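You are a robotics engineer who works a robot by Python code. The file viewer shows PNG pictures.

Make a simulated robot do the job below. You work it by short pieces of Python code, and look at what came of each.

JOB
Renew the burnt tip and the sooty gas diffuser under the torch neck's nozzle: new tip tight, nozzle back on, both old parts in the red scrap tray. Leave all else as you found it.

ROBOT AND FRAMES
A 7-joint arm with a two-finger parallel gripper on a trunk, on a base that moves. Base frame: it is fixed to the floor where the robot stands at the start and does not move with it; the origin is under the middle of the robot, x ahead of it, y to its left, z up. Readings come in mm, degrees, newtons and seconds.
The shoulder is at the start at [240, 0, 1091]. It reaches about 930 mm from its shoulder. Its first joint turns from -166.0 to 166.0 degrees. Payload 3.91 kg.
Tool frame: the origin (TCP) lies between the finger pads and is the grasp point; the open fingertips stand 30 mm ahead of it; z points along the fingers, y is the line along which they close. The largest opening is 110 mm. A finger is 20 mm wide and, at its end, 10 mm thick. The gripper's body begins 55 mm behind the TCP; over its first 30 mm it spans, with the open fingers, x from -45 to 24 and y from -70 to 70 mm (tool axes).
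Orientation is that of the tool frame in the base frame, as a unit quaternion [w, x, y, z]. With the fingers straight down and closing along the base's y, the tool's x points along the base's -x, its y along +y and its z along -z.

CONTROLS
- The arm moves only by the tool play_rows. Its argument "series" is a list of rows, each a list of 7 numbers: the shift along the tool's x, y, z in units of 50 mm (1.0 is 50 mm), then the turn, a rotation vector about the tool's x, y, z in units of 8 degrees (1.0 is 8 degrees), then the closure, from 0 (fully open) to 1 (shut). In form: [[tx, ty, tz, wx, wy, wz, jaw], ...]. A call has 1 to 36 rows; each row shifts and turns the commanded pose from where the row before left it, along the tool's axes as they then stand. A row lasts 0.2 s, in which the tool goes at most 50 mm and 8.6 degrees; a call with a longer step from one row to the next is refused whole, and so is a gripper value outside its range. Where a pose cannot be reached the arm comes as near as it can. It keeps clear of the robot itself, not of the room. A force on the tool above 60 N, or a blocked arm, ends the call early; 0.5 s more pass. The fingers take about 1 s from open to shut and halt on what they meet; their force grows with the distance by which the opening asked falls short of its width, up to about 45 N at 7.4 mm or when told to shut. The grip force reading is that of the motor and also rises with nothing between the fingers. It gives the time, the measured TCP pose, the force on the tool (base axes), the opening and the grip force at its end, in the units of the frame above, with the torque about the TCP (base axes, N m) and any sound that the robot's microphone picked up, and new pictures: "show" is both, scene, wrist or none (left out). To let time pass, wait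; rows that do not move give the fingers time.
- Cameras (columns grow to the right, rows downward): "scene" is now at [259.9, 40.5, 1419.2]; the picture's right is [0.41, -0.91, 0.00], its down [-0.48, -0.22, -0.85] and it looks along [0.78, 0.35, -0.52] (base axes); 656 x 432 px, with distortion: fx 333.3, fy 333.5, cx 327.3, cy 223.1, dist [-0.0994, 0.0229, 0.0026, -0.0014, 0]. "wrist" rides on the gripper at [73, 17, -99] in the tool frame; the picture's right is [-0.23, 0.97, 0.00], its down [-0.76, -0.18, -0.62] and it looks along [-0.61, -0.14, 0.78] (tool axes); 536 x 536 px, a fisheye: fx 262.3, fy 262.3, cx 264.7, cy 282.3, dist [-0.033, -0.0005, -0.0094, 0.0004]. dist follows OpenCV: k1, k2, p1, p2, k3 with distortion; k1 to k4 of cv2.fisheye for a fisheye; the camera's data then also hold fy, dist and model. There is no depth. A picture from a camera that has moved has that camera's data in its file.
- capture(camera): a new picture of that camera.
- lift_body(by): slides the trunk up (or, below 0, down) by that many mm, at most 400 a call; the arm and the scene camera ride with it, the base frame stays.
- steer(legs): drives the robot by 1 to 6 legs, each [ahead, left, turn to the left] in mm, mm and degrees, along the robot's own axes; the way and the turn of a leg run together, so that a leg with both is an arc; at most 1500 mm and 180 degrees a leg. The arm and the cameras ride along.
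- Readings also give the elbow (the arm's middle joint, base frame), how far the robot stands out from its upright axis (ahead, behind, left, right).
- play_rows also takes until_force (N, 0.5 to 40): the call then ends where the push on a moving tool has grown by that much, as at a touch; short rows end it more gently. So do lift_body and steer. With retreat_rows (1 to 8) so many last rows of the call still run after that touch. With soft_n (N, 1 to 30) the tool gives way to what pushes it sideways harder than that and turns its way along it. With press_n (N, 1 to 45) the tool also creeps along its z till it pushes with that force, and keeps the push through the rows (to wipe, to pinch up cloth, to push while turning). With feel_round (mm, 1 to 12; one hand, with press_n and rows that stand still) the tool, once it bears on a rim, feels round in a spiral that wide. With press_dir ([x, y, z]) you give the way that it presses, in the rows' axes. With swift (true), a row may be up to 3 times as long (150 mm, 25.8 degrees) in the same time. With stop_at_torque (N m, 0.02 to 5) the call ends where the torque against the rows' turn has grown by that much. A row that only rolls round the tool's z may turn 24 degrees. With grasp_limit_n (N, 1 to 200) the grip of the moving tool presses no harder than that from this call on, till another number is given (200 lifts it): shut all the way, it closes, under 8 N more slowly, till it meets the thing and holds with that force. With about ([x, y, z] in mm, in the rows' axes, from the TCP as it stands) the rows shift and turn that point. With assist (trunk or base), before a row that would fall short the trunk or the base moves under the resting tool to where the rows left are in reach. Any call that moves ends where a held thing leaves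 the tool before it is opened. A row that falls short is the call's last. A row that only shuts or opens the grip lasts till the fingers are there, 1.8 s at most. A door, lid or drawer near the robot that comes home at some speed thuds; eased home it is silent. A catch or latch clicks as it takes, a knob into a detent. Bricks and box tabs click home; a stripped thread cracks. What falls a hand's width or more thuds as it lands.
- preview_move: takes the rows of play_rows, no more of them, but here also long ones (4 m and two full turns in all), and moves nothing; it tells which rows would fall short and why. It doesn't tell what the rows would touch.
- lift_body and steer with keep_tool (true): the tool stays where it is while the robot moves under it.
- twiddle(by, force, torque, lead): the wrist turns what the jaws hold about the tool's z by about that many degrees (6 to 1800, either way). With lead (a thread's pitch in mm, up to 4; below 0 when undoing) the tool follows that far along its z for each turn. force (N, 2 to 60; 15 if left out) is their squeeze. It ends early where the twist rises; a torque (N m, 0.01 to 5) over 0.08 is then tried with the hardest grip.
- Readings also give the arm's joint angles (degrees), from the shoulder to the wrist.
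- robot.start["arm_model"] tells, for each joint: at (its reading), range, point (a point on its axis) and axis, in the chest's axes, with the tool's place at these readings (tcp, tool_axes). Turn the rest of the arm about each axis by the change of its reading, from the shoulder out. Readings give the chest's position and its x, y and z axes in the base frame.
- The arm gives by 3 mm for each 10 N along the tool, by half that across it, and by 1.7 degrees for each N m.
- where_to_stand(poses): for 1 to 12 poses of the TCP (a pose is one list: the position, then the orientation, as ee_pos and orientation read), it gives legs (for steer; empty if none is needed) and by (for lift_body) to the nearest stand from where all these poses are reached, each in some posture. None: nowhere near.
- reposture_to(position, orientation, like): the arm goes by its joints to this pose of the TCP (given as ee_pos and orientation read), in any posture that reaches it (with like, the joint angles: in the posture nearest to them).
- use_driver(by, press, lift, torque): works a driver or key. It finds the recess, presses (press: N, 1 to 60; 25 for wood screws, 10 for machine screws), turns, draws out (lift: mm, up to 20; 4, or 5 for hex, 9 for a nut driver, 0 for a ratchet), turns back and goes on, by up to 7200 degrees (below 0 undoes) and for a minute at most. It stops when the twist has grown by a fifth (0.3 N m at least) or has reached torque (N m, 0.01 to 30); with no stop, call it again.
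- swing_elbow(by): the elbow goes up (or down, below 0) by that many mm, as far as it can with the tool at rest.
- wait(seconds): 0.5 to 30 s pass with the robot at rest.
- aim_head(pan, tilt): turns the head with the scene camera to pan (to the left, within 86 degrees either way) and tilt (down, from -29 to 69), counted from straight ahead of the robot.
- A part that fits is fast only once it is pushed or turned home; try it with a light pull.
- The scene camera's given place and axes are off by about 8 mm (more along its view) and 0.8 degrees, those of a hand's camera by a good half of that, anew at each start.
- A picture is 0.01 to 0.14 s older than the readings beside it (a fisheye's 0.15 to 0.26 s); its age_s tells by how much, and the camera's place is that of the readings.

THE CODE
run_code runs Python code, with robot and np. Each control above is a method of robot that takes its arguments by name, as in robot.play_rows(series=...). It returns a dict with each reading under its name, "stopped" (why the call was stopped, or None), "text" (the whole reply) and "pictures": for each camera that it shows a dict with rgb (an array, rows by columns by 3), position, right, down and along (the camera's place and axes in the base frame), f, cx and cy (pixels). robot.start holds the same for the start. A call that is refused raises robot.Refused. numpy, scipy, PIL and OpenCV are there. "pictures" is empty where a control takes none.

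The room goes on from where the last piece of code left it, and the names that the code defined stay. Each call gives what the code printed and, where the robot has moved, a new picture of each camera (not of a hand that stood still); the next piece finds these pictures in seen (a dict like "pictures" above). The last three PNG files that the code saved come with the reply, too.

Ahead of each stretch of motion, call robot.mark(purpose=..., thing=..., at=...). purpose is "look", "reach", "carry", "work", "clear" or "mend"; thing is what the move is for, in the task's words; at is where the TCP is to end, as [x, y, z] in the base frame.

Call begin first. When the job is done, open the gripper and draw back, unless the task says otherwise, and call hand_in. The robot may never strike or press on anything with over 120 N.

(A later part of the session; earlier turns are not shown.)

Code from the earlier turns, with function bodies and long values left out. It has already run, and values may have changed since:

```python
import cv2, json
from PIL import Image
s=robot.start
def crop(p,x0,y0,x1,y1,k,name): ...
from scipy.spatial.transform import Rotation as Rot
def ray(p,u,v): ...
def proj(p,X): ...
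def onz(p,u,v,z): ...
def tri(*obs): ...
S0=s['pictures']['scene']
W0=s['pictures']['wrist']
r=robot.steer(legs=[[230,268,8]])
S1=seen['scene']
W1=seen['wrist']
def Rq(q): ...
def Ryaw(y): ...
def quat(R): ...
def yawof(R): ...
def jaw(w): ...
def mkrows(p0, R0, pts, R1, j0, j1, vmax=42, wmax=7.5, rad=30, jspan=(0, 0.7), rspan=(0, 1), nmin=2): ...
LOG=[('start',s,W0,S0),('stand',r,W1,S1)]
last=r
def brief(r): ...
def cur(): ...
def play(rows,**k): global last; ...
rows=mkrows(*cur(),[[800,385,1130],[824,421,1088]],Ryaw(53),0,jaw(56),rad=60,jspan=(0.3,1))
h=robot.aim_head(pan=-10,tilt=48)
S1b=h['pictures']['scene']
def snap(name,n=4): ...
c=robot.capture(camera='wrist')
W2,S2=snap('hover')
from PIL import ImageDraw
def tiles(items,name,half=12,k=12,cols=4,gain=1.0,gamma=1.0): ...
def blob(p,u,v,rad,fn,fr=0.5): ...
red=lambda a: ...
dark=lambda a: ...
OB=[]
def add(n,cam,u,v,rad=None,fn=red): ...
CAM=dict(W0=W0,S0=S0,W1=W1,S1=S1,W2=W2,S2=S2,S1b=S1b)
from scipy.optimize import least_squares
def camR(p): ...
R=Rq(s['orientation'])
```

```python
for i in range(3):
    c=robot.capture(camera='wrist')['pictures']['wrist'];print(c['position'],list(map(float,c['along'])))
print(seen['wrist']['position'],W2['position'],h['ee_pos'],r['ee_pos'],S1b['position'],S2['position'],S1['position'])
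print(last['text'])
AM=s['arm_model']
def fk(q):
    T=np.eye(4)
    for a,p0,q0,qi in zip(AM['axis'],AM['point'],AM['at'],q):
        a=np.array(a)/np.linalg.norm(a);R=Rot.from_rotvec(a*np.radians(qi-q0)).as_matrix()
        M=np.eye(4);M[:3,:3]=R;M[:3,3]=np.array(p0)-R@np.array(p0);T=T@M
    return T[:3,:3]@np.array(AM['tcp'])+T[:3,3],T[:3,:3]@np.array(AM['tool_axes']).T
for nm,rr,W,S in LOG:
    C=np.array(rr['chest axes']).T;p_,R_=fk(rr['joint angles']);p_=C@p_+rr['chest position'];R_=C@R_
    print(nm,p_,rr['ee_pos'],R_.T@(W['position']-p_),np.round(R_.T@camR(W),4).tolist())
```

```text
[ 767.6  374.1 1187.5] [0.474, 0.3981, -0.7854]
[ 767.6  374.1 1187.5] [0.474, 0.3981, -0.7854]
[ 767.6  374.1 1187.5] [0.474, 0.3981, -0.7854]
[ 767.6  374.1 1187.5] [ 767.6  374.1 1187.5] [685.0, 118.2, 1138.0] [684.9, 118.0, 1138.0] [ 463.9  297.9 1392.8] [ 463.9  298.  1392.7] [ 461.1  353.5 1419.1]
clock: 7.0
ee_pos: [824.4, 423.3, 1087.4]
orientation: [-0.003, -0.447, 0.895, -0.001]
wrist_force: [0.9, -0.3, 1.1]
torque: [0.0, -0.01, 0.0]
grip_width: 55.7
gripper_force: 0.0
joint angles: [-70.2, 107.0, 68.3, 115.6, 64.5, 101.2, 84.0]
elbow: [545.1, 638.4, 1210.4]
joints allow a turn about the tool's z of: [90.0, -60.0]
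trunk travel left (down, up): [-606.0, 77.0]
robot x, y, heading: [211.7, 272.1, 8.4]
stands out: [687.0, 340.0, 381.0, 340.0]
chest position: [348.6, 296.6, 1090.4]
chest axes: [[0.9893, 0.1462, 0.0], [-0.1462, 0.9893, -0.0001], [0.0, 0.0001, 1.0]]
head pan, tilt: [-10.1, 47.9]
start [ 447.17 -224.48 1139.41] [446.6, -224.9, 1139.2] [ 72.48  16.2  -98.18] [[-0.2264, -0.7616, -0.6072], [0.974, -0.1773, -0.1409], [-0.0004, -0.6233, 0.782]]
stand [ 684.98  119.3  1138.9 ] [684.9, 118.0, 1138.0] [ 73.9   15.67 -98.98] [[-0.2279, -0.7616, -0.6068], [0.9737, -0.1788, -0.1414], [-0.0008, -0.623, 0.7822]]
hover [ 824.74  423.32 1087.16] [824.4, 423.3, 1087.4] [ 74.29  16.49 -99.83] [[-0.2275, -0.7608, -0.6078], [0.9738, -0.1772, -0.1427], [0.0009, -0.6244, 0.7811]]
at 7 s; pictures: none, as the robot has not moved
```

```python
az=np.radians(13.08);el=np.arcsin(0.6232)
rt=np.array([-np.sin(az),np.cos(az),0]);al=np.array([-np.sin(el)*np.cos(az),-np.sin(el)*np.sin(az),np.cos(el)])
TC_R=np.stack([rt,np.cross(al,rt),al],1);TC_p=np.array([73.05,16.97,-99.])
def tcp_from_cam(W):
    R=camR(W)@TC_R.T;return W['position']-R@TC_p,R
def mkcam(p,pos,R):
    q={k:v for k,v in p.items()};q['position']=pos;q['right'],q['down'],q['along']=R.T;return q
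def corr(p,e,d=None):
    R=camR(p);pos=p['position']+R@e[:3];R=R@Rot.from_rotvec(np.radians(e[3:6])).as_matrix()
    if d is not None: pos=pos+d[:3];R=Rot.from_rotvec(np.radians(d[3:])).as_matrix()@R
    return mkcam(p,pos,R)
WT0=mkcam(W2,TC_p,TC_R)
FING=[(110.3,-1,1,161.8,248.8),(110.3,-1,-1,173.5,273),(110.3,1,1,350.3,208.3),(110.3,1,-1,351.8,238.5),(55.7,-1,1,201.6,238),(55.7,-1,-1,212.6,262),(55.7,1,1,301.8,216.5)]
EXTRA=[]
def BA(verbose=True):
    global EW,ES,PT,DV,WT,XT,ZT
    names=sorted({o[0] for o in OB if sum(q[0]==o[0] for q in OB)>1});cams=sorted({o[1] for o in OB})
    X0=[tri(*[(CAM[c],u,v) for n_,c,u,v in OB if n_==n])[0] for n in names]
    x0=np.r_[np.zeros(12),10,30,np.zeros(6*len(cams)),np.ravel(X0)]
    def un(x): return x[:6],x[6:12],x[12],x[13],dict(zip(cams,x[14:14+6*len(cams)].reshape(-1,6))),dict(zip(names,x[14+6*len(cams):].reshape(-1,3)))
    def res(x,show=False):
        ew,es,xt,zt,dv,pt=un(x);o=[ew[:3]/4,ew[3:]/.4,es[:3]/7,es[3:]/.7,[(xt-10)/2,(zt-30)/1.]]
        for c in cams:
            o+=[dv[c][:3]/.5,dv[c][3:]/.08]
            q=corr(CAM[c],ew if c[0]=='W' else es,dv[c])
            ob=[(n,u,v) for n,c_,u,v in OB if c_==c and n in pt]
            if not ob: continue
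            e=proj(q,[pt[n] for n,_,_ in ob])-np.array([[u,v] for _,u,v in ob]);o.append(e.ravel()/.3)
            if show: print(c,dv[c],{n:np.round(ee,1).tolist() for (n,_,_),ee in zip(ob,e)})
        q=corr(WT0,ew)
        e=proj(q,[[sx*xt,sy*w/2,zt] for w,sy,sx,_,_ in FING])-np.array([f[3:] for f in FING]);o.append(e.ravel()/.5)
        if show: print('fing',e.ravel())
        for f in EXTRA: o.append(f(q,pt))
        return np.concatenate(o)
    sol=least_squares(res,x0,loss='soft_l1',f_scale=2,diff_step=None)
    EW,ES,XT,ZT,DV,PT=un(sol.x);WT=corr(WT0,EW)
    sd=un(np.sqrt(np.diag(np.linalg.inv(sol.jac.T@sol.jac))))
    if verbose: res(sol.x,True)
    print('EW',EW,sd[0],'\nES',ES,sd[1],'\nxt,zt',XT,ZT,'cam in tool',WT['position'])
    for n in names: print(n,PT[n],sd[5][n])
BA()
for nm,rr,W,S in LOG:
    p_,R_=tcp_from_cam(W);print(nm,p_,rr['ee_pos'],yawof(R_),np.degrees(R_[:2,2]))
```

```text
S1 [-0.07 -0.11 -0.02 -0.03  0.02 -0.03] {'disc': [-0.0, 0.1], 'dif': [0.1, -0.0]}
S2 [ 0.12  0.07 -0.02  0.03 -0.04  0.02] {'FR': [0.1, -0.2], 'FL': [0.1, -0.2], 'BR': [-0.1, 0.0], 'disc': [-0.1, -0.1], 'hole': [-0.1, -0.0], 'dif': [0.0, 0.1], 'noz': [-0.0, 0.2]}
W1 [-0.06 -0.04  0.08 -0.02 -0.    0.03] {'FR': [-0.0, -0.1], 'FL': [-0.1, -0.2], 'disc': [-0.0, -0.0], 'dif': [0.1, 0.2], 'noz': [0.1, 0.1]}
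W2 [ 0.01  0.08 -0.05  0.04  0.02 -0.02] {'FR': [0.1, 0.0], 'FL': [0.1, 0.1], 'BR': [-0.1, -0.0], 'disc': [-0.1, -0.0], 'hole': [-0.0, -0.0], 'dif': [0.1, -0.0], 'noz': [-0.0, 0.0]}
fing [-0.57 -0.32 -0.15 -0.33 -0.06  0.32  0.22 -0.75  0.78 -0.21  0.39  2.03
 -0.56  0.21]
EW [ 4.33  0.18  2.83 -0.43  0.54  0.06] [0.53 0.81 0.86 0.2  0.18 0.12] 
ES [-5.04  0.54 -1.37  0.16  0.16  0.56] [2.26 2.53 1.99 0.24 0.21 0.15] 
xt,zt 9.287851034825197 29.746730901992706 cam in tool [ 70.22  20.76 -96.9 ]
BR [892.82 384.47 860.86] [1.99 0.92 3.1 ]
FL [785.1  466.13 861.33] [1.28 1.07 2.56]
FR [798.71 371.42 859.74] [1.24 0.8  2.23]
dif [1017.74  108.98  860.96] [2.23 1.31 2.22]
disc [987.15 331.57 860.93] [2.15 0.99 2.25]
hole [990.38 500.49 868.43] [4.84 2.36 5.51]
noz [ 824.1   423.31 1027.49] [0.88 0.77 1.78]
start [ 447.76 -225.23 1138.6 ] [446.6, -224.9, 1139.2] 0.017218863535893185 [0.   0.01]
stand [ 684.29  117.85 1138.86] [684.9, 118.0, 1138.0] 8.336918385395894 [-0.03  0.03]
hover [ 824.62  422.   1088.1 ] [824.4, 423.3, 1087.4] 53.10859144232557 [-0.24 -0.19]
at 7 s; pictures: none, as the robot has not moved
```

```python
def C(name): return corr(CAM[name],EW if name[0]=='W' else ES,DV.get(name))
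def circ(c,r,n=72,R=np.eye(3)):
    t=np.linspace(0,2*np.pi,n+1);return np.array(c,float)+(np.stack([r*np.cos(t),r*np.sin(t),0*t],1))@R.T
def over(p,u,v,hw,hh,k,curves,name=None,gamma=.8,gain=1.):
    gx=(np.arange(2*hw*k)-hw*k+.5)/k;gy=(np.arange(2*hh*k)-hh*k+.5)/k
    mx,my=np.meshgrid(u+gx,v+gy)
    a=cv2.remap(np.asarray(p['rgb'],np.float32),mx.astype(np.float32),my.astype(np.float32),cv2.INTER_CUBIC)
    im=Image.fromarray((255*np.clip(a*gain/255,0,1)**gamma).astype(np.uint8));d=ImageDraw.Draw(im)
    cols=[(0,255,0),(0,255,255),(255,0,255),(255,255,0),(255,60,60),(255,255,255)]
    for i,cv in enumerate(curves):
        q=(proj(p,cv)-[u,v])*k+[hw*k,hh*k]
        for x,y in q: d.ellipse([x-1,y-1,x+1,y+1],fill=cols[i%6])
    for x in range(int(np.ceil((u-hw)/10))*10,int(u+hw),10):
        X=(x-u+hw)*k;d.line([X,0,X,6],fill=(255,255,255));d.text((X+2,6),str(x),fill=(255,255,255))
    for y in range(int(np.ceil((v-hh)/10))*10,int(v+hh),10):
        Y=(y-v+hh)*k;d.line([0,Y,6,Y],fill=(255,255,255));d.text((8,Y-5),str(y),fill=(255,255,255))
    if name: im.save(name)
    return im
def hcat(ims,name):
    o=Image.new('RGB',(sum(i.width for i in ims),max(i.height for i in ims)));x=0
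    for i in ims: o.paste(i,(x,0));x+=i.width
    o.save(name)
N=PT['noz']
cs=[circ(N,12,36),circ(N-[0,0,22],15,36),circ(N-[0,0,72],15,36)]
hcat([over(C('W2'),258,203,30,45,8,cs),over(C('W1'),460,275,30,36,10,cs),over(C('S2'),247,232,22,36,10,cs)],'a.png')
```

```text
at 7 s; pictures: a.png
```

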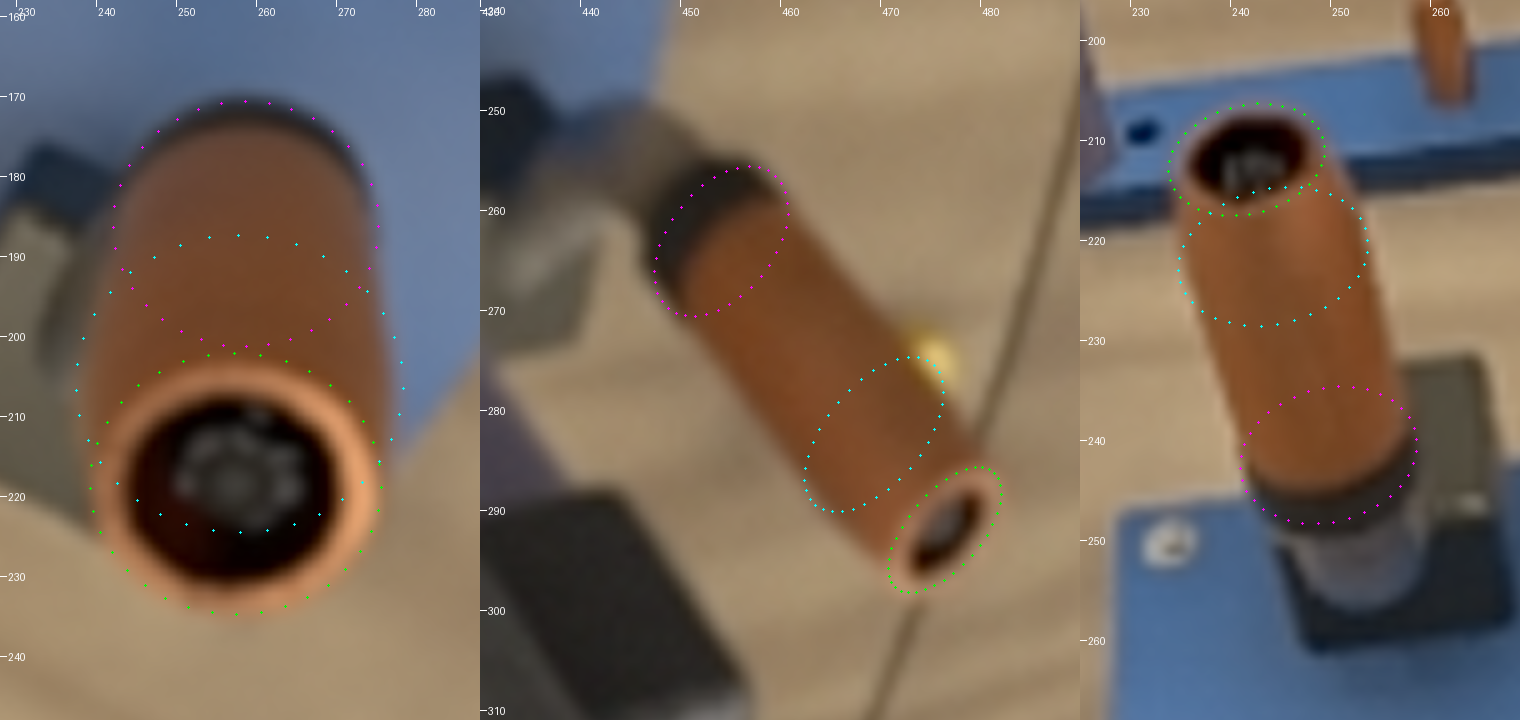

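```python
def camcur():
    return tcp_from_cam(robot.capture(camera='wrist')['pictures']['wrist'])
def cur():
    return camcur()
def go(pts,yaw,w0,w1=None,play_kw={},**k):
    p0,R0=cur();R1=Ryaw(yaw) if np.isscalar(yaw) else (R0 if yaw is None else yaw)
    rows=mkrows(p0,R0,pts,R1,jaw(w0),jaw(w0 if w1 is None else w1),**k)
    pv=robot.preview_move(series=rows)['text']
    if 'every row is in reach' not in pv: raise Exception(pv)
    r=play(rows,**play_kw);p,R=camcur();print('  n',len(rows),'cam-tcp',p,'yaw %.2f'%yawof(R),np.degrees(R[:2,2]),'err',p-np.array(pts[-1]));return r
robot.mark(purpose='reach',thing="torch neck's nozzle",at=[824.1,423.2,1004])
go([[824.1,423.2,1004]],53,56,42,vmax=25,jspan=(0.3,1))
W3,S3=snap('around');CAM['W3']=W3;CAM['S3']=S3
cs=[circ(N,11.7,36),circ(N-[0,0,22],14.5,36),circ(N-[0,0,63],14.5,36)]
hcat([over(C('W3'),250,285,70,90,5,cs),over(C('S3'),247,222,40,50,9,cs)],'a.png')
```

```text
t 8.7 pos [823.1, 422.8, 1003.6] yaw 52.82 z [-0.15  0.05] F [-0.1, 0.0, -0.1] T [-0.01, 0.02, -0.02] w 42.0 gf 0.1 stop None 
  q [-71.0, 101.1, 76.9, 122.0, 73.5, 95.0, 82.6]
  n 6 cam-tcp [ 823.01  422.25 1003.86] yaw 52.82 [-0.09 -0.06] err [-1.09 -0.95 -0.14]
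at 9 s; pictures: scene, wrist, a.png
```

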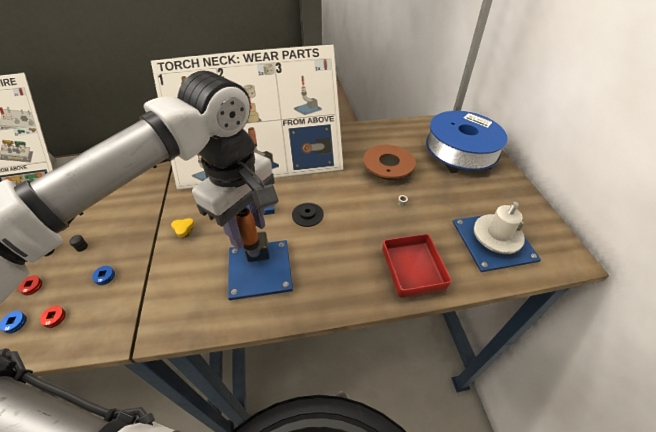

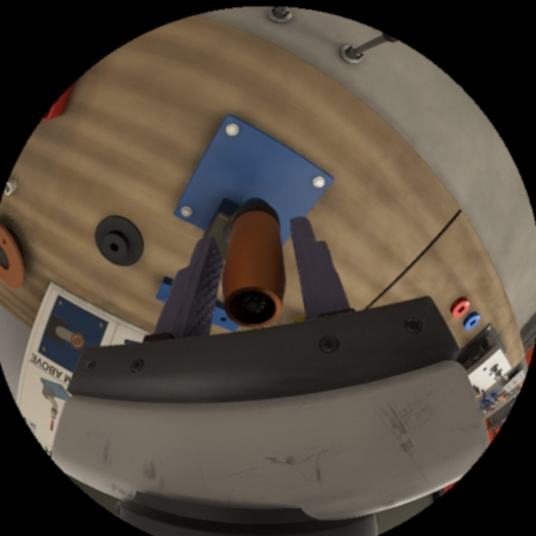

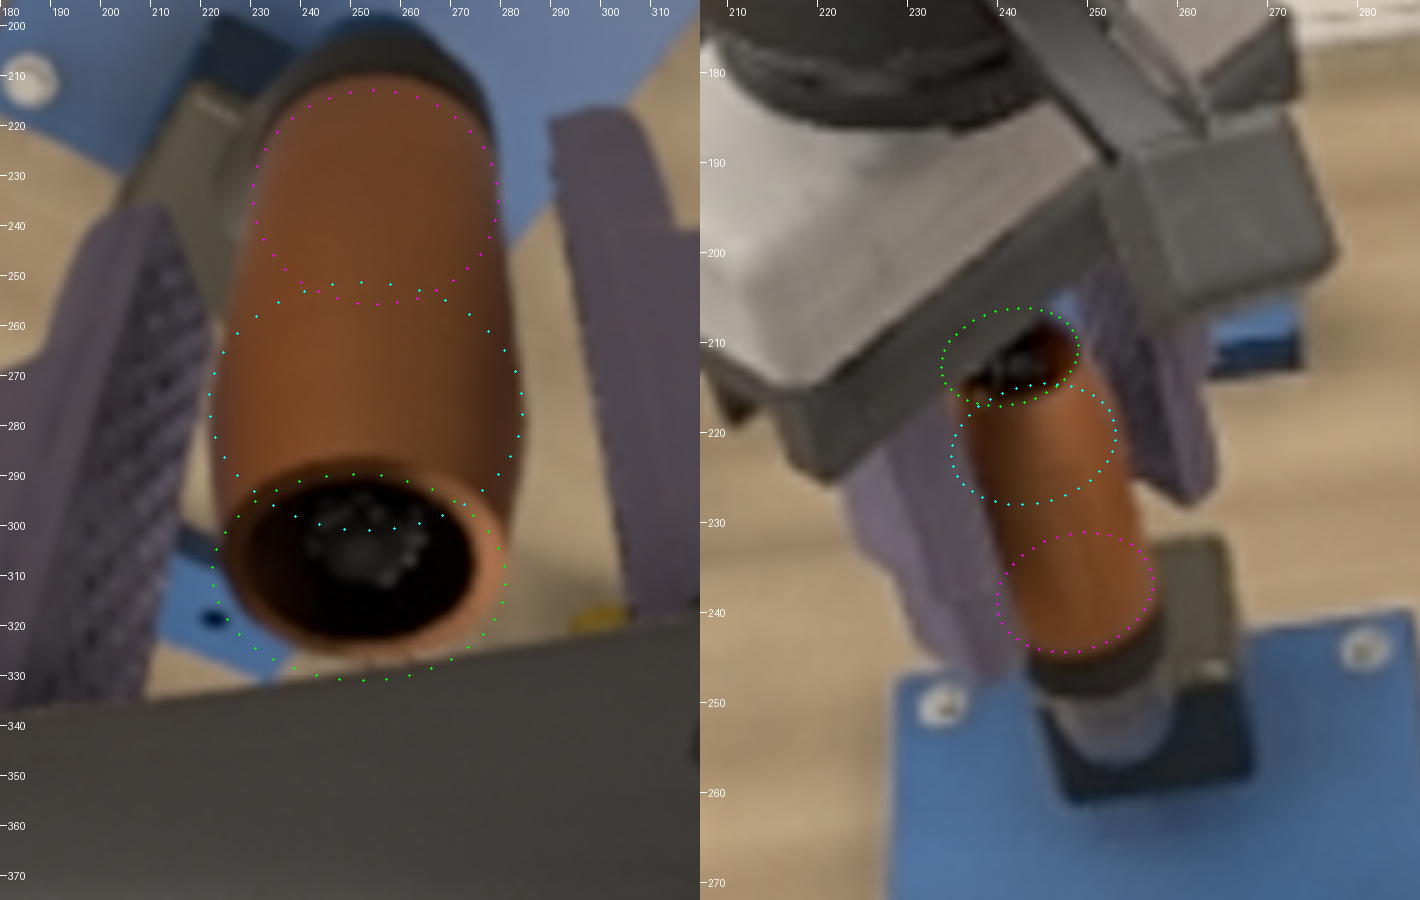

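```python
from scipy.ndimage import map_coordinates,gaussian_filter
def samp(a,uv): return map_coordinates(a,[uv[:,1],uv[:,0]],order=3,mode='nearest',prefilter=False)
from scipy.ndimage import spline_filter
def fitcirc(p,c,r,sign,fn=red,span=1.5,arc=(0,360),fixr=False,n=48,iters=3):
    # sign +1: brighter outside
    a=spline_filter(fn(np.asarray(p['rgb'],float)));c=np.array(c,float)
    th=np.radians(np.linspace(arc[0],arc[1],n,endpoint=False))
    for it in range(iters):
        E=[];Wt=[]
        for t in th:
            rr=r+np.linspace(-span,span,61);dv=np.array([np.cos(t),np.sin(t),0])
            I=samp(a,proj(p,c+rr[:,None]*dv));g=np.gradient(I)*sign if sign else np.abs(np.gradient(I));i=g.argmax()
            if 0<i<60: E.append(c+rr[i]*dv);Wt.append(max(g[i],0))
        E=np.array(E);Wt=np.sqrt(np.minimum(np.array(Wt)/np.median(Wt),1))
        f=lambda x:(np.linalg.norm(E[:,:2]-x[:2],axis=1)-(r if fixr else x[2]))*Wt
        so=least_squares(f,[c[0],c[1],r],loss='soft_l1',f_scale=.1);c[:2]=so.x[:2]
        if not fixr:r=so.x[2]
    return c,r,float(np.std(so.fun)),len(E)
for cam,u,v in (('W2',257.5,218.9),('W3',251,306.5),('S2',241.7,211.7)):
    q=C(cam);c,rr,e,n=fitcirc(q,onz(q,u,v,N[2]),9.2,1,fn=lambda a:np.sqrt(a[...,0]));uv=proj(q,c)[0];print(cam,c,rr,e,n,uv);add('noz',cam,*uv)
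def auto(cam,names):
    q=C(cam);out=[]
    for n in names:
        u,v=proj(q,PT[n])[0];sc=q['f']/np.linalg.norm(PT[n]-q['position'])
        if n in('FR','FL','BR','BL'): add(n,cam,u,v,6.3*sc+1.5)
        else: add(n,cam,u,v,3.5*sc+1.8,dark)
        out.append((n,q,*OB[-1][2:]))
    return out
it=auto('W3',['FR','FL','BR','disc','hole'])
FING+= [(42,-1,1,211.6,235.8),(42,1,1,289.3,218.6)]
tiles(it+[('f',W3,*f[3:]) for f in FING[-2:]],'a.png')
BA();N=PT['noz']
def truepose(cam):
    p,R=tcp_from_cam(CAM[cam]);d=DV.get(cam,np.zeros(6));dR=Rot.from_rotvec(np.radians(d[3:])).as_matrix()
    return CAM[cam]['position']+d[:3]+dR@(p-CAM[cam]['position']),dR@R
p,R=truepose('W3');print(p,R.T@(N-p))
```

```text
W2 [ 824.72  423.39 1027.49] 8.431291973943981 0.16002897411755354 48 [256.95 219.63]
W3 [ 822.25  421.93 1027.49] 8.794628055032279 0.12115536763231512 48 [251.86 308.01]
S2 [ 823.8   422.66 1027.49] 8.544654425546067 0.2957675845784823 48 [242.08 212.01]
S1 [-0.06 -0.05 -0.07 -0.02  0.03 -0.  ] {'disc': [0.0, 0.2], 'dif': [-0.0, -0.1]}
S2 [ 0.09  0.04  0.05 -0.   -0.04 -0.  ] {'FR': [0.1, -0.1], 'FL': [0.2, -0.1], 'BR': [-0.0, -0.1], 'disc': [-0.1, -0.0], 'hole': [-0.0, -0.0], 'dif': [0.1, 0.2], 'noz': [-0.2, 0.1]}
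W1 [-0.17 -0.12 -0.05 -0.05  0.02  0.03] {'FR': [0.1, -0.2], 'FL': [-0.0, -0.2], 'disc': [-0.0, 0.0], 'dif': [-0.0, 0.3], 'noz': [-0.1, -0.0]}
W2 [-0.36  0.05 -0.38  0.03  0.04 -0.08] {'FR': [0.2, 0.1], 'FL': [-0.0, 0.1], 'BR': [-0.1, 0.0], 'disc': [-0.0, -0.1], 'hole': [-0.2, -0.1], 'dif': [0.1, -0.1], 'noz': [0.1, -0.1]}
W3 [ 0.54  0.08  0.48  0.03 -0.03  0.06] {'noz': [-0.1, 0.1], 'FR': [-0.2, -0.0], 'FL': [0.1, -0.0], 'BR': [0.1, -0.1], 'disc': [0.0, 0.2], 'hole': [0.2, 0.0]}
fing [-0.79 -0.26 -0.34 -0.22  0.08  0.28  0.39 -0.69  0.58 -0.17  0.23  2.14
 -0.55  0.19  1.9  -0.71 -0.7   0.44]
EW [ 4.59  0.23  3.23 -0.37  0.46  0.03] [0.42 0.75 0.86 0.17 0.15 0.11] 
ES [-7.39  0.55 -1.53  0.09  0.35  0.52] [2.24 2.28 1.93 0.22 0.2  0.14] 
xt,zt 9.287513378927356 29.780190270679586 cam in tool [ 69.88  20.94 -96.62]
BR [892.59 384.01 859.95] [1.59 0.68 2.73]
FL [785.02 466.07 859.64] [0.87 0.83 2.04]
FR [798.39 371.27 858.28] [0.86 0.58 1.82]
dif [1016.95  108.09  860.51] [1.96 1.1  2.09]
disc [986.95 330.85 859.59] [1.64 0.78 1.89]
hole [991.77 500.49 865.42] [3.06 1.65 3.45]
noz [ 824.94  423.82 1025.11] [0.72 0.6  1.45]
[ 823.55  422.43 1004.39] [ -1.92  -0.26 -20.72]
at 9 s; pictures: a.png
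```

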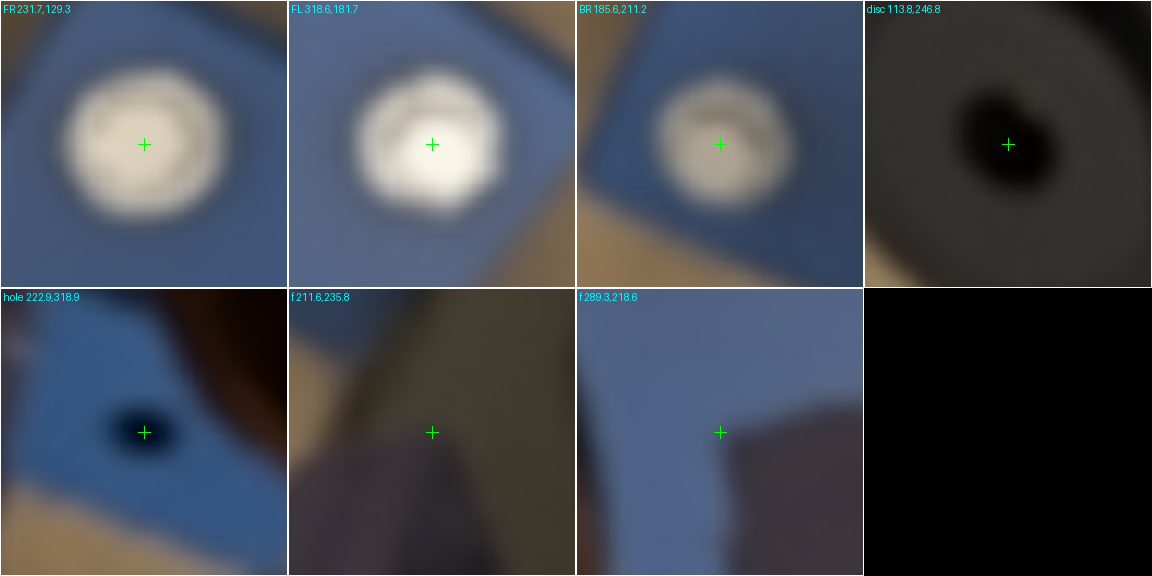

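```python
robot.mark(purpose='reach',thing="torch neck's nozzle",at=[824.8,423.7,1004])
play([[-1.8/50,-.2/50,0,0,0,0,1]]+[[0,0,0,0,0,0,1]]*3)
print(last['text']);print(camcur()[0])
W4,S4=snap('gripnoz');CAM['W4']=W4
over(C('W4'),250,275,70,90,5,[circ(N,8.8,36),circ(N-[0,0,63],14.5,36)],'a.png')
```

```text
t 9.8 pos [825.3, 425.3, 1004.1] yaw 52.82 z [-0.2   0.15] F [-2.1, 1.3, 0.5] T [0.0, 0.04, -0.05] w 28.0 gf 45.0 stop None 
  q [-71.0, 101.1, 77.0, 121.7, 73.6, 95.2, 82.9]
clock: 9.8
ee_pos: [825.3, 425.3, 1004.1]
orientation: [-0.001, -0.445, 0.896, 0.002]
wrist_force: [-2.1, 1.3, 0.5]
mean force: [-1.48, 1.28, 0.24]
torque: [0.0, 0.04, -0.05]
grip_width: 28.0
gripper_force: 45.0
joint angles: [-71.0, 101.1, 77.0, 121.7, 73.6, 95.2, 82.9]
elbow: [545.5, 650.2, 1169.5]
joints allow a turn about the tool's z of: [90.0, -120.0]
trunk travel left (down, up): [-606.0, 77.0]
robot x, y, heading: [211.7, 272.1, 8.4]
stands out: [687.0, 340.0, 392.0, 340.0]
chest position: [348.5, 296.7, 1090.4]
chest axes: [[0.9892, 0.1463, 0.0001], [-0.1463, 0.9892, -0.0002], [-0.0001, 0.0002, 1.0]]
head pan, tilt: [-10.1, 47.9]
[ 824.01  424.07 1004.21]
at 10 s; pictures: scene, wrist, a.png
```

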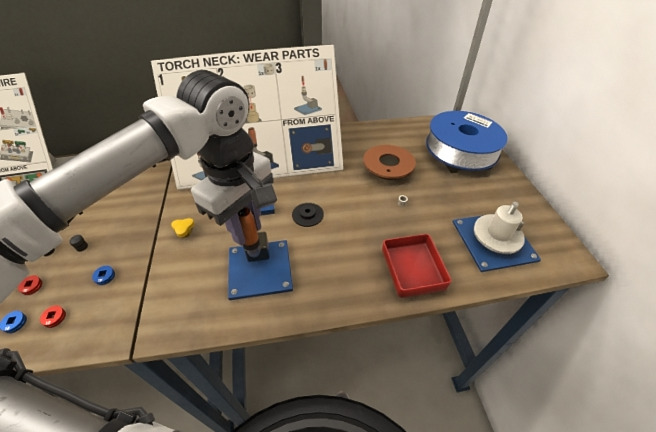

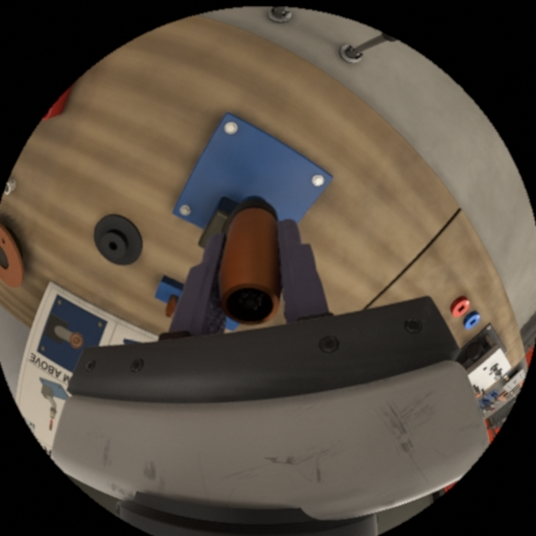

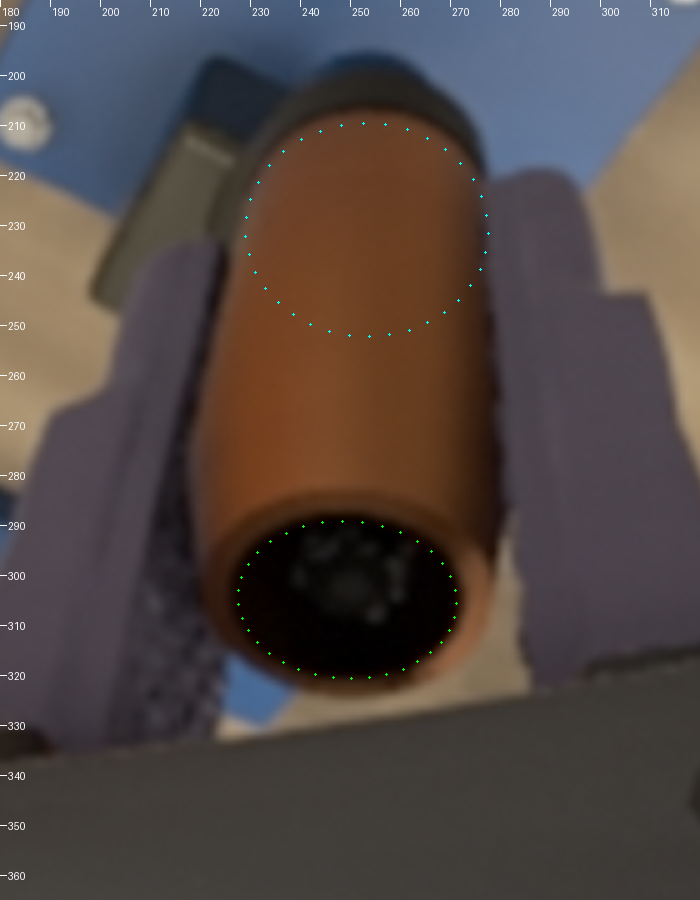

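```python
auto('W4',['FR','FL','BR','disc'])
q=C('W4');c,rr,e,n=fitcirc(q,N,8.9,1,fn=lambda a:np.sqrt(a[...,0]));add('noz','W4',*proj(q,c)[0])
BA(False);N=PT['noz'];PN,RN=truepose('W4');print(PN,RN.T@(N-PN),DV['W4'])
def lin(d,n,j):
    R=cur()[1];t=R.T@np.array(d,float)/50/n
    return [[*map(float,t),0,0,0,j] for i in range(n)]
robot.mark(purpose='work',thing="torch neck's nozzle",at=[824.6,424,1028])
play(lin([0,0,24],8,1),until_force=30);print(last['text'])
```

```text
EW [ 4.61  0.31  3.25 -0.33  0.45  0.02] [0.4  0.74 0.86 0.17 0.14 0.11] 
ES [-7.41  0.26 -1.55  0.04  0.36  0.54] [2.23 2.23 1.91 0.21 0.2  0.14] 
xt,zt 9.285782292184109 29.796067969999307 cam in tool [ 69.79  20.95 -96.65]
BR [892.35 383.89 859.94] [1.49 0.58 2.65]
FL [784.93 466.11 859.54] [0.72 0.75 1.91]
FR [798.06 371.21 858.36] [0.72 0.5  1.72]
dif [1016.4   108.04  860.57] [1.89 1.03 2.05]
disc [986.44 330.66 859.6 ] [1.48 0.69 1.77]
hole [991.58 500.3  865.25] [2.97 1.6  3.39]
noz [ 824.85  423.72 1025.12] [0.66 0.55 1.36]
[ 824.12  424.17 1004.27] [ -0.08  -0.8  -20.85] [ 0.05  0.1   0.02 -0.04 -0.06  0.06]
t 12.1 pos [825.4, 423.3, 1028.5] yaw 52.82 z [0.26 0.26] F [-0.9, -0.3, 0.2] T [-0.05, 0.03, 0.02] w 27.8 gf 44.4 stop None 
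  q [-71.0, 102.7, 74.1, 120.5, 71.2, 96.7, 83.1]
clock: 12.1
ee_pos: [825.4, 423.3, 1028.5]
orientation: [0.003, -0.445, 0.896, 0.001]
wrist_force: [-0.9, -0.3, 0.2]
torque: [-0.05, 0.03, 0.02]
grip_width: 27.8
gripper_force: 44.4
joint angles: [-71.0, 102.7, 74.1, 120.5, 71.2, 96.7, 83.1]
elbow: [542.2, 646.7, 1179.9]
joints allow a turn about the tool's z of: [90.0, -100.0]
trunk travel left (down, up): [-606.0, 77.0]
robot x, y, heading: [211.7, 272.1, 8.4]
stands out: [686.0, 340.0, 389.0, 340.0]
chest position: [348.6, 296.5, 1090.5]
chest axes: [[0.9893, 0.1462, 0.0], [-0.1462, 0.9893, 0.0], [0.0, 0.0, 1.0]]
head pan, tilt: [-10.1, 47.9]
heard: pop
at 12 s; pictures: scene, wrist
```

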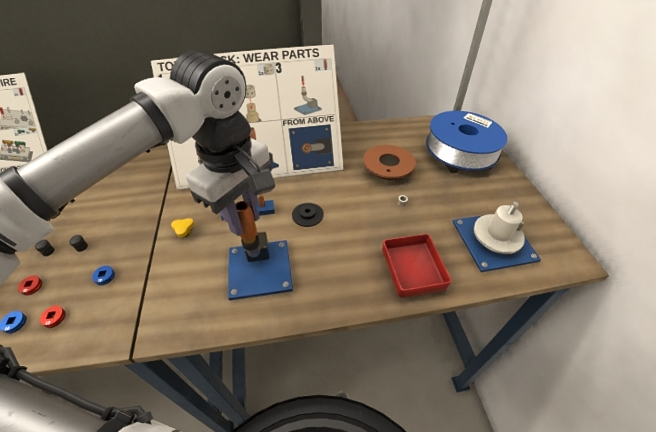

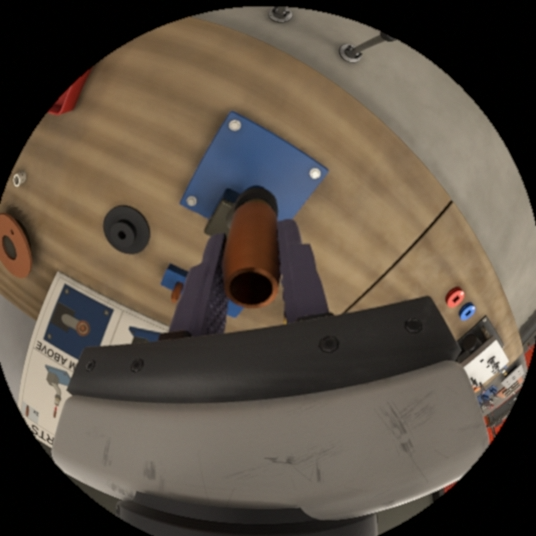

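```python
W5,S5=snap('pulled');CAM['W5']=W5;CAM['S5']=S5
auto('W5',['FR','FL','BR','disc']);BA(False);N=PT['noz']
def T(W):
    q=dict(WT);q['rgb']=W['rgb'];return q
sq=lambda a:np.sqrt(a[...,0])
for W,zs in ((W4,(-20.85,)),(W5,(-14,-12,-10,-8))):
    for z in zs:
        q=T(W);c0=onz(q,251,287 if W is W5 else 305,z);print(z,fitcirc(q,c0,8.9,1,fn=sq))
hcat([over(T(W4),250,265,50,80,6,[circ([0,-.6,-20.85],9,36),circ([0,-.6,45],14.5,36)]),over(T(W5),250,265,50,80,6,[circ([0,-.6,-11],9,36),circ([0,-.6,55],14.5,36)]),over(C('S5'),247,222,22,45,10,[circ(N+[0,0,14],9,36),circ(N+[0,0,14-66],14.5,36)])],'a.png')
```

```text
EW [ 4.7   0.27  3.25 -0.35  0.42  0.03] [0.39 0.74 0.86 0.16 0.14 0.11] 
ES [-7.5   0.39 -1.53  0.06  0.4   0.54] [2.24 2.23 1.91 0.21 0.2  0.14] 
xt,zt 9.284226857590307 29.78235118102479 cam in tool [ 69.81  21.05 -96.62]
BR [892.67 383.6  859.74] [1.45 0.55 2.63]
FL [785.23 465.87 859.3 ] [0.68 0.72 1.9 ]
FR [798.27 370.91 858.28] [0.69 0.47 1.7 ]
dif [1016.28  107.69  860.86] [1.89 1.02 2.05]
disc [986.35 330.22 859.82] [1.45 0.66 1.75]
hole [992.   499.98 865.07] [2.97 1.59 3.38]
noz [ 824.98  423.52 1025.03] [0.65 0.54 1.36]
-20.85 (array([ -0.06,  -0.82, -20.85]), np.float64(9.118339443896529), 0.11013154380952095, 48)
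-14 (array([  2.78,   0.15, -14.  ]), np.float64(8.636508567217007), 0.09104014448396634, 48)
-12 (array([  1.15,  -0.36, -12.  ]), np.float64(8.847344089330239), 0.0956816850277688, 48)
-10 (array([ -0.48,  -0.87, -10.  ]), np.float64(9.055060231343667), 0.10027966653898411, 48)
-8 (array([-2.09, -1.38, -8.  ]), np.float64(9.267420037692663), 0.10092121288972768, 48)
at 12 s; pictures: a.png
```

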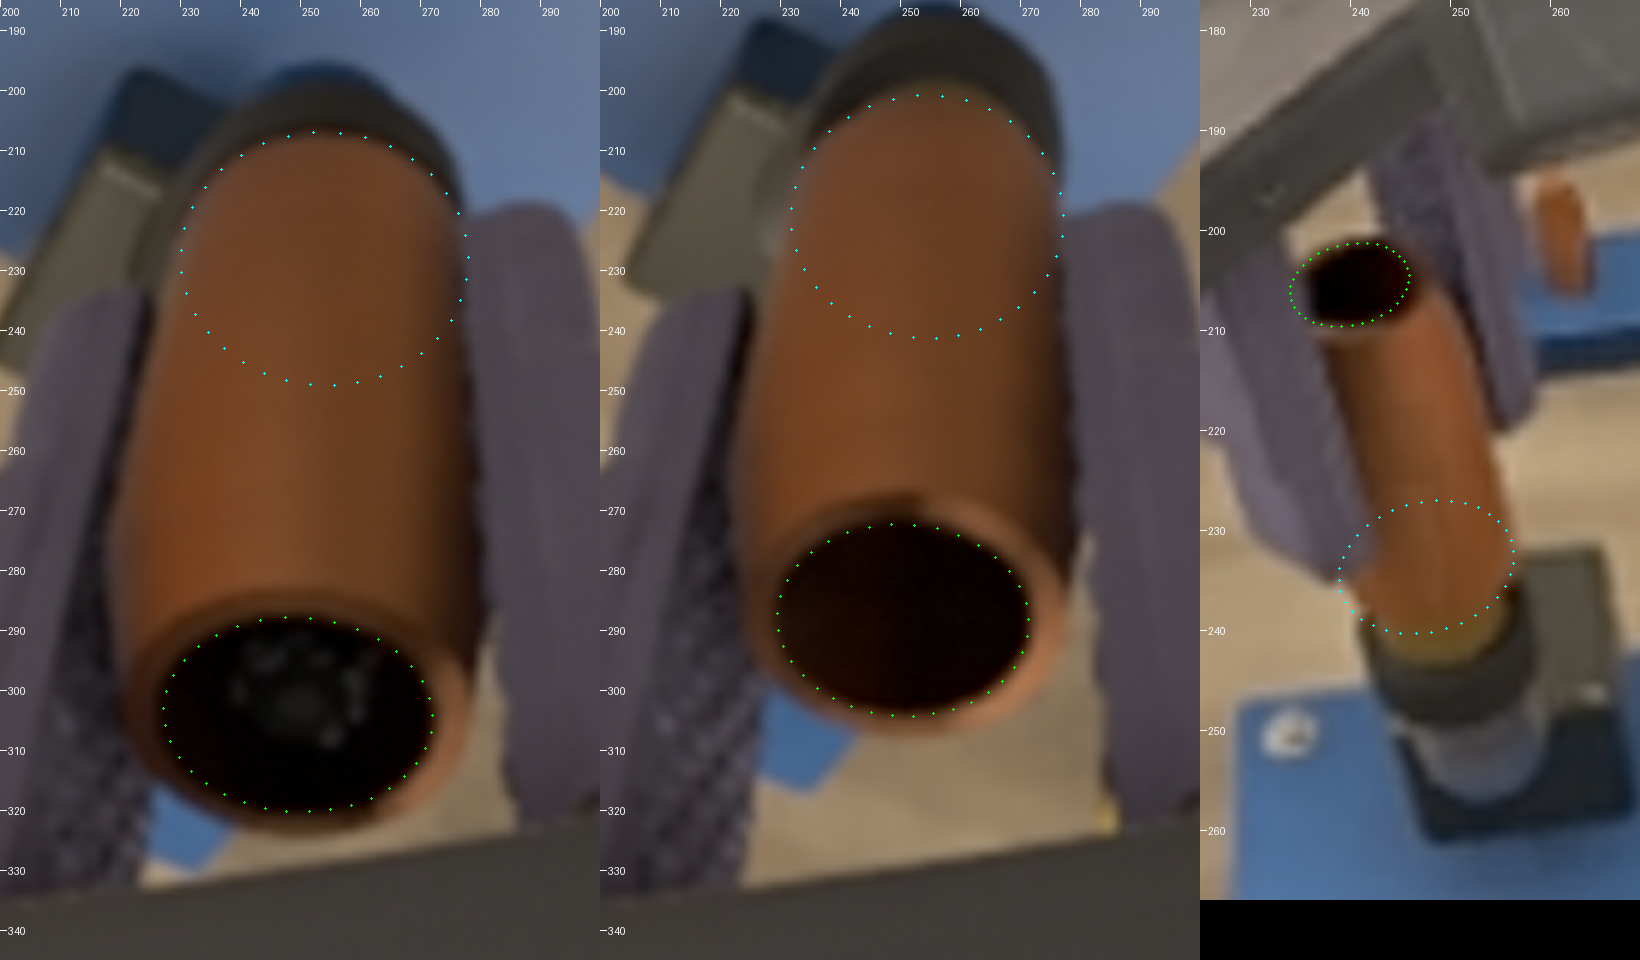

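```python
robot.mark(purpose='carry',thing="torch neck's nozzle",at=[850,285,902])
p0,R0=cur();print(p0)
go([[824.6,423.8,1118],[850,285,1085],[850,285,916]],10,0,rad=[30,70],rspan=(0.2,0.85),vmax=36)
W6,S6=snap('nozabove');CAM['W6']=W6;CAM['S6']=S6
crop(S6,215,185,305,305,8,'a.png')
```

```text
[ 825.34  422.07 1027.53]
t 15.0 pos [849.8, 286.7, 916.0] yaw 10.10 z [-0.25  0.21] F [-0.1, -0.2, -1.3] T [0.04, 0.02, 0.0] w 27.8 gf 45.3 stop None 
  q [-49.9, 95.4, 87.9, 123.1, 84.2, 89.1, 105.2]
  n 13 cam-tcp [848.97 286.1  916.97] yaw 9.99 [-0.24  0.25] err [-1.03  1.1   0.97]
at 15 s; pictures: scene, wrist, a.png
```

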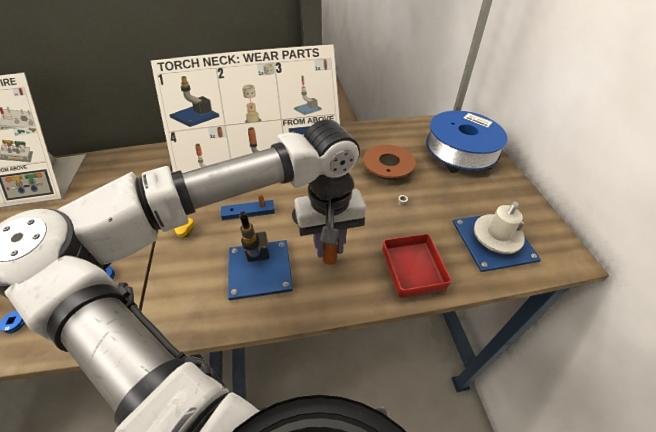

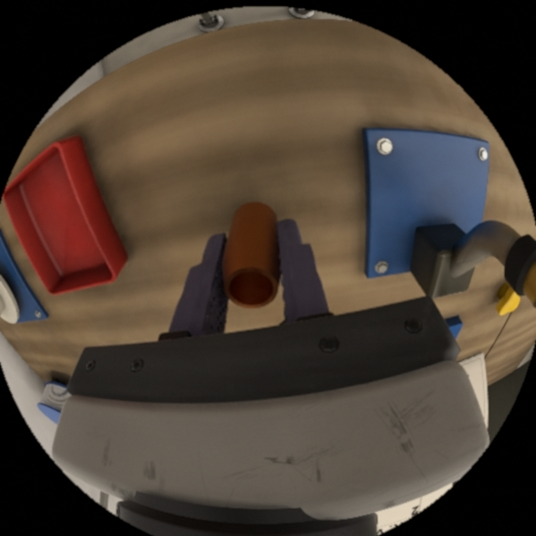

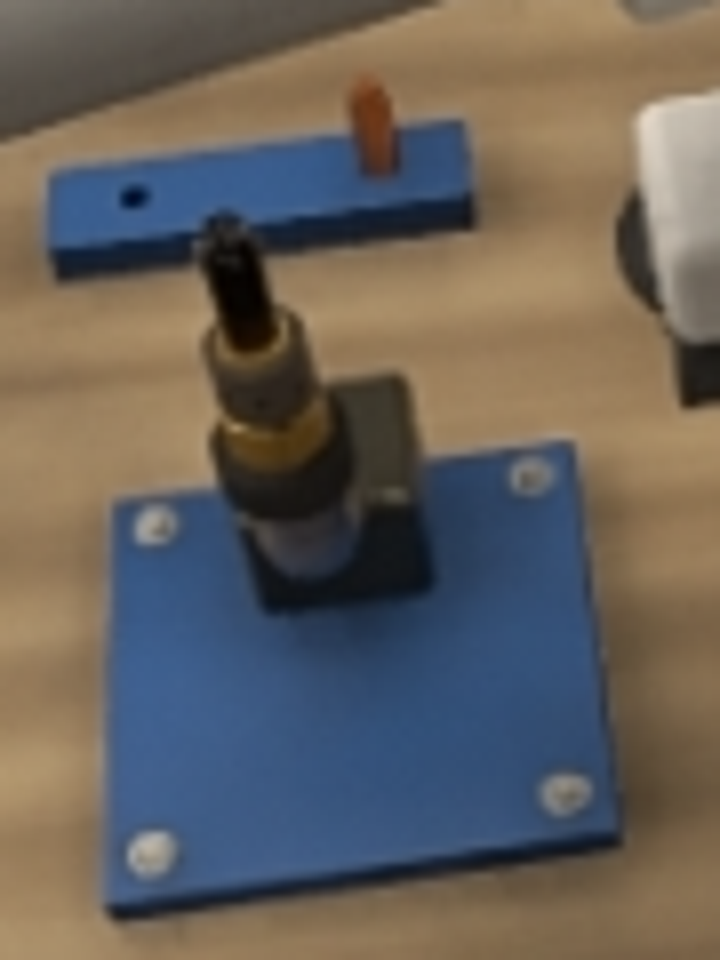

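```python
q=T(W6);print(fitcirc(q,onz(q,251,287,-10),9.1,1,fn=sq))
auto('W6',['FR','FL','BR'])
uvN=[o for o in OB if o[:2]==('noz','W4')][0][2:]
def ex1(q,pt):
    # gripped nozzle lies on the tool's y=0 plane
    return np.array([])
GRIP=[('noz','W4')]
def BA(verbose=False,show=None):
    global EW,ES,PT,DV,WT,XT,ZT
    names=sorted({o[0] for o in OB if sum(q[0]==o[0] for q in OB)>1});cams=sorted({o[1] for o in OB})
    X0=[PT[n] if n in PT else tri(*[(C(c),u,v) for n_,c,u,v in OB if n_==n])[0] for n in names]
    x0=np.r_[EW,ES,XT,ZT,np.ravel([DV.get(c,np.zeros(6)) for c in cams]),np.ravel(X0)]
    LC={c:{k:v for k,v in CAM[c].items() if k!='rgb'} for c in cams}
    def un(x): return x[:6],x[6:12],x[12],x[13],dict(zip(cams,x[14:14+6*len(cams)].reshape(-1,6))),dict(zip(names,x[14+6*len(cams):].reshape(-1,3)))
    obs={c:[(n,u,v) for n,c_,u,v in OB if c_==c and n in names] for c in cams}
    def res(x,show=False):
        ew,es,xt,zt,dv,pt=un(x);o=[ew[:3]/4,ew[3:]/.4,es[:3]/7,es[3:]/.7,[(xt-10)/2,(zt-30)/1.]]
        qt=corr(WT0,ew);Rt=np.stack([qt['right'],qt['down'],qt['along']],1)
        for c in cams:
            o+=[dv[c][:3]/.5,dv[c][3:]/.08]
            q=corr(LC[c],ew if c[0]=='W' else es,dv[c]);ob=obs[c]
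            if not ob: continue
            e=proj(q,[pt[n] for n,_,_ in ob])-np.array([[u,v] for _,u,v in ob]);o.append(e.ravel()/.25)
            if show: print(c,dv[c],{n:np.round(ee,1).tolist() for (n,_,_),ee in zip(ob,e)})
            for n,c_ in GRIP:
                if c_==c:
                    xc=np.stack([q['right'],q['down'],q['along']])@(pt[n]-q['position']);o.append([(Rt@xc+qt['position'])[1]/.15])
        e=proj(qt,[[sx*xt,sy*w/2,zt] for w,sy,sx,_,_ in FING])-np.array([f[3:] for f in FING]);o.append(e.ravel()/.7)
        if show: print('fing',e.ravel())
        for f in EXTRA: o.append(f(qt,pt))
        return np.concatenate(o)
    sol=least_squares(res,x0,loss='soft_l1',f_scale=2,max_nfev=12)
    EW,ES,XT,ZT,DV,PT=un(sol.x);WT=corr(WT0,EW)
    sd=un(np.sqrt(np.diag(np.linalg.inv(sol.jac.T@sol.jac))))
    if verbose: res(sol.x,True)
    print('EW',EW,sd[0],'cam in tool',WT['position'])
    for n in (names if show is None else show): print(n,PT[n],sd[5][n])
BA(True)
play(lin([0,0,-24],12,1),until_force=2.5);print(camcur()[0])
W7,S7=snap('nozdown');CAM['W7']=W7
q=T(W7);print(fitcirc(q,onz(q,251,287,-10),9.1,1,fn=sq))
hcat([over(T(W),250,265,50,80,6,[circ([0,0,-11],9,36),circ([0,0,55],14.5,36)]) for W in (W5,W6,W7)],'a.png')
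```

```text
(array([ -0.5,  -0.7, -10. ]), np.float64(9.45049323519574), 0.09050646519036416, 38)
S1 [-0.05 -0.08 -0.13 -0.03  0.04  0.01] {'disc': [0.1, 0.2], 'dif': [-0.1, -0.1]}
S2 [ 0.11  0.08  0.11 -0.   -0.05 -0.01] {'FR': [0.1, -0.1], 'FL': [0.1, 0.1], 'BR': [-0.0, -0.2], 'disc': [-0.0, -0.0], 'hole': [0.0, -0.0], 'dif': [0.1, 0.2], 'noz': [-0.3, 0.1]}
W1 [-0.22  0.09  0.38 -0.02 -0.04  0.08] {'FR': [0.3, -0.1], 'FL': [-0.2, -0.2], 'disc': [-0.0, 0.1], 'dif': [-0.1, 0.3], 'noz': [0.1, 0.0]}
W2 [-0.6  -0.28 -0.7   0.03  0.07 -0.21] {'FR': [0.2, 0.0], 'FL': [-0.0, 0.2], 'BR': [-0.2, 0.2], 'disc': [0.0, -0.2], 'hole': [-0.1, -0.0], 'dif': [0.1, -0.1], 'noz': [0.0, -0.2]}
W3 [ 0.51 -0.6   0.58 -0.    0.02 -0.  ] {'noz': [-0.1, 0.1], 'FR': [0.0, -0.2], 'FL': [0.0, 0.1], 'BR': [-0.0, 0.1], 'disc': [0.0, -0.1], 'hole': [0.1, 0.0]}
W4 [ 0.16 -0.47  0.04 -0.1  -0.04  0.03] {'FR': [-0.0, -0.0], 'FL': [-0.0, -0.2], 'BR': [-0.1, 0.1], 'disc': [-0.0, 0.1], 'noz': [0.1, -0.0]}
W5 [-0.48  0.33  0.29  0.03  0.02  0.03] {'FR': [0.2, -0.1], 'FL': [0.1, -0.1], 'BR': [-0.2, -0.0], 'disc': [0.0, 0.2]}
W6 [ 0.57  1.32 -0.69  0.06  0.02  0.01] {'FR': [-0.2, 0.4], 'FL': [0.1, 0.2], 'BR': [0.2, -1.5]}
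fing [-0.67 -0.2  -0.2  -0.17 -0.63  0.35 -0.18 -0.54  0.42 -0.07  0.12  2.24
 -1.2   0.31  1.66 -0.6  -1.3   0.56]
EW [ 5.49  0.51  2.75 -0.25  0.2  -0.  ] [0.35 0.72 0.91 0.14 0.13 0.11] cam in tool [ 69.75  21.84 -97.17]
BR [891.57 382.36 861.83] [0.91 0.55 1.65]
FL [784.81 464.93 859.63] [0.59 0.64 1.6 ]
FR [797.31 370.04 860.48] [0.58 0.46 1.55]
dif [1013.45  107.47  863.97] [1.73 0.91 1.93]
disc [984.66 329.08 861.86] [1.25 0.65 1.6 ]
hole [991.04 498.27 866.07] [2.54 1.4  2.94]
noz [ 823.98  422.88 1026.14] [0.5  0.51 1.26]
t 17.6 pos [848.8, 286.8, 899.9] yaw 10.10 z [-0.25  0.21] F [-0.5, -0.2, 0.3] T [0.01, -0.01, 0.01] w 27.8 gf 45.2 stop stopped in row 10: the force on the tool changed by as much as was asked; the commanded pose now lies on the row's line, as far along as the tool got 
  q [-50.0, 94.3, 89.9, 123.4, 86.2, 87.9, 105.0]
[848.42 286.51 900.14]
(array([ -0.66,  -0.38, -10.  ]), np.float64(9.324536156335405), 0.0688874147186457, 48)
at 18 s; pictures: scene, wrist, a.png
```

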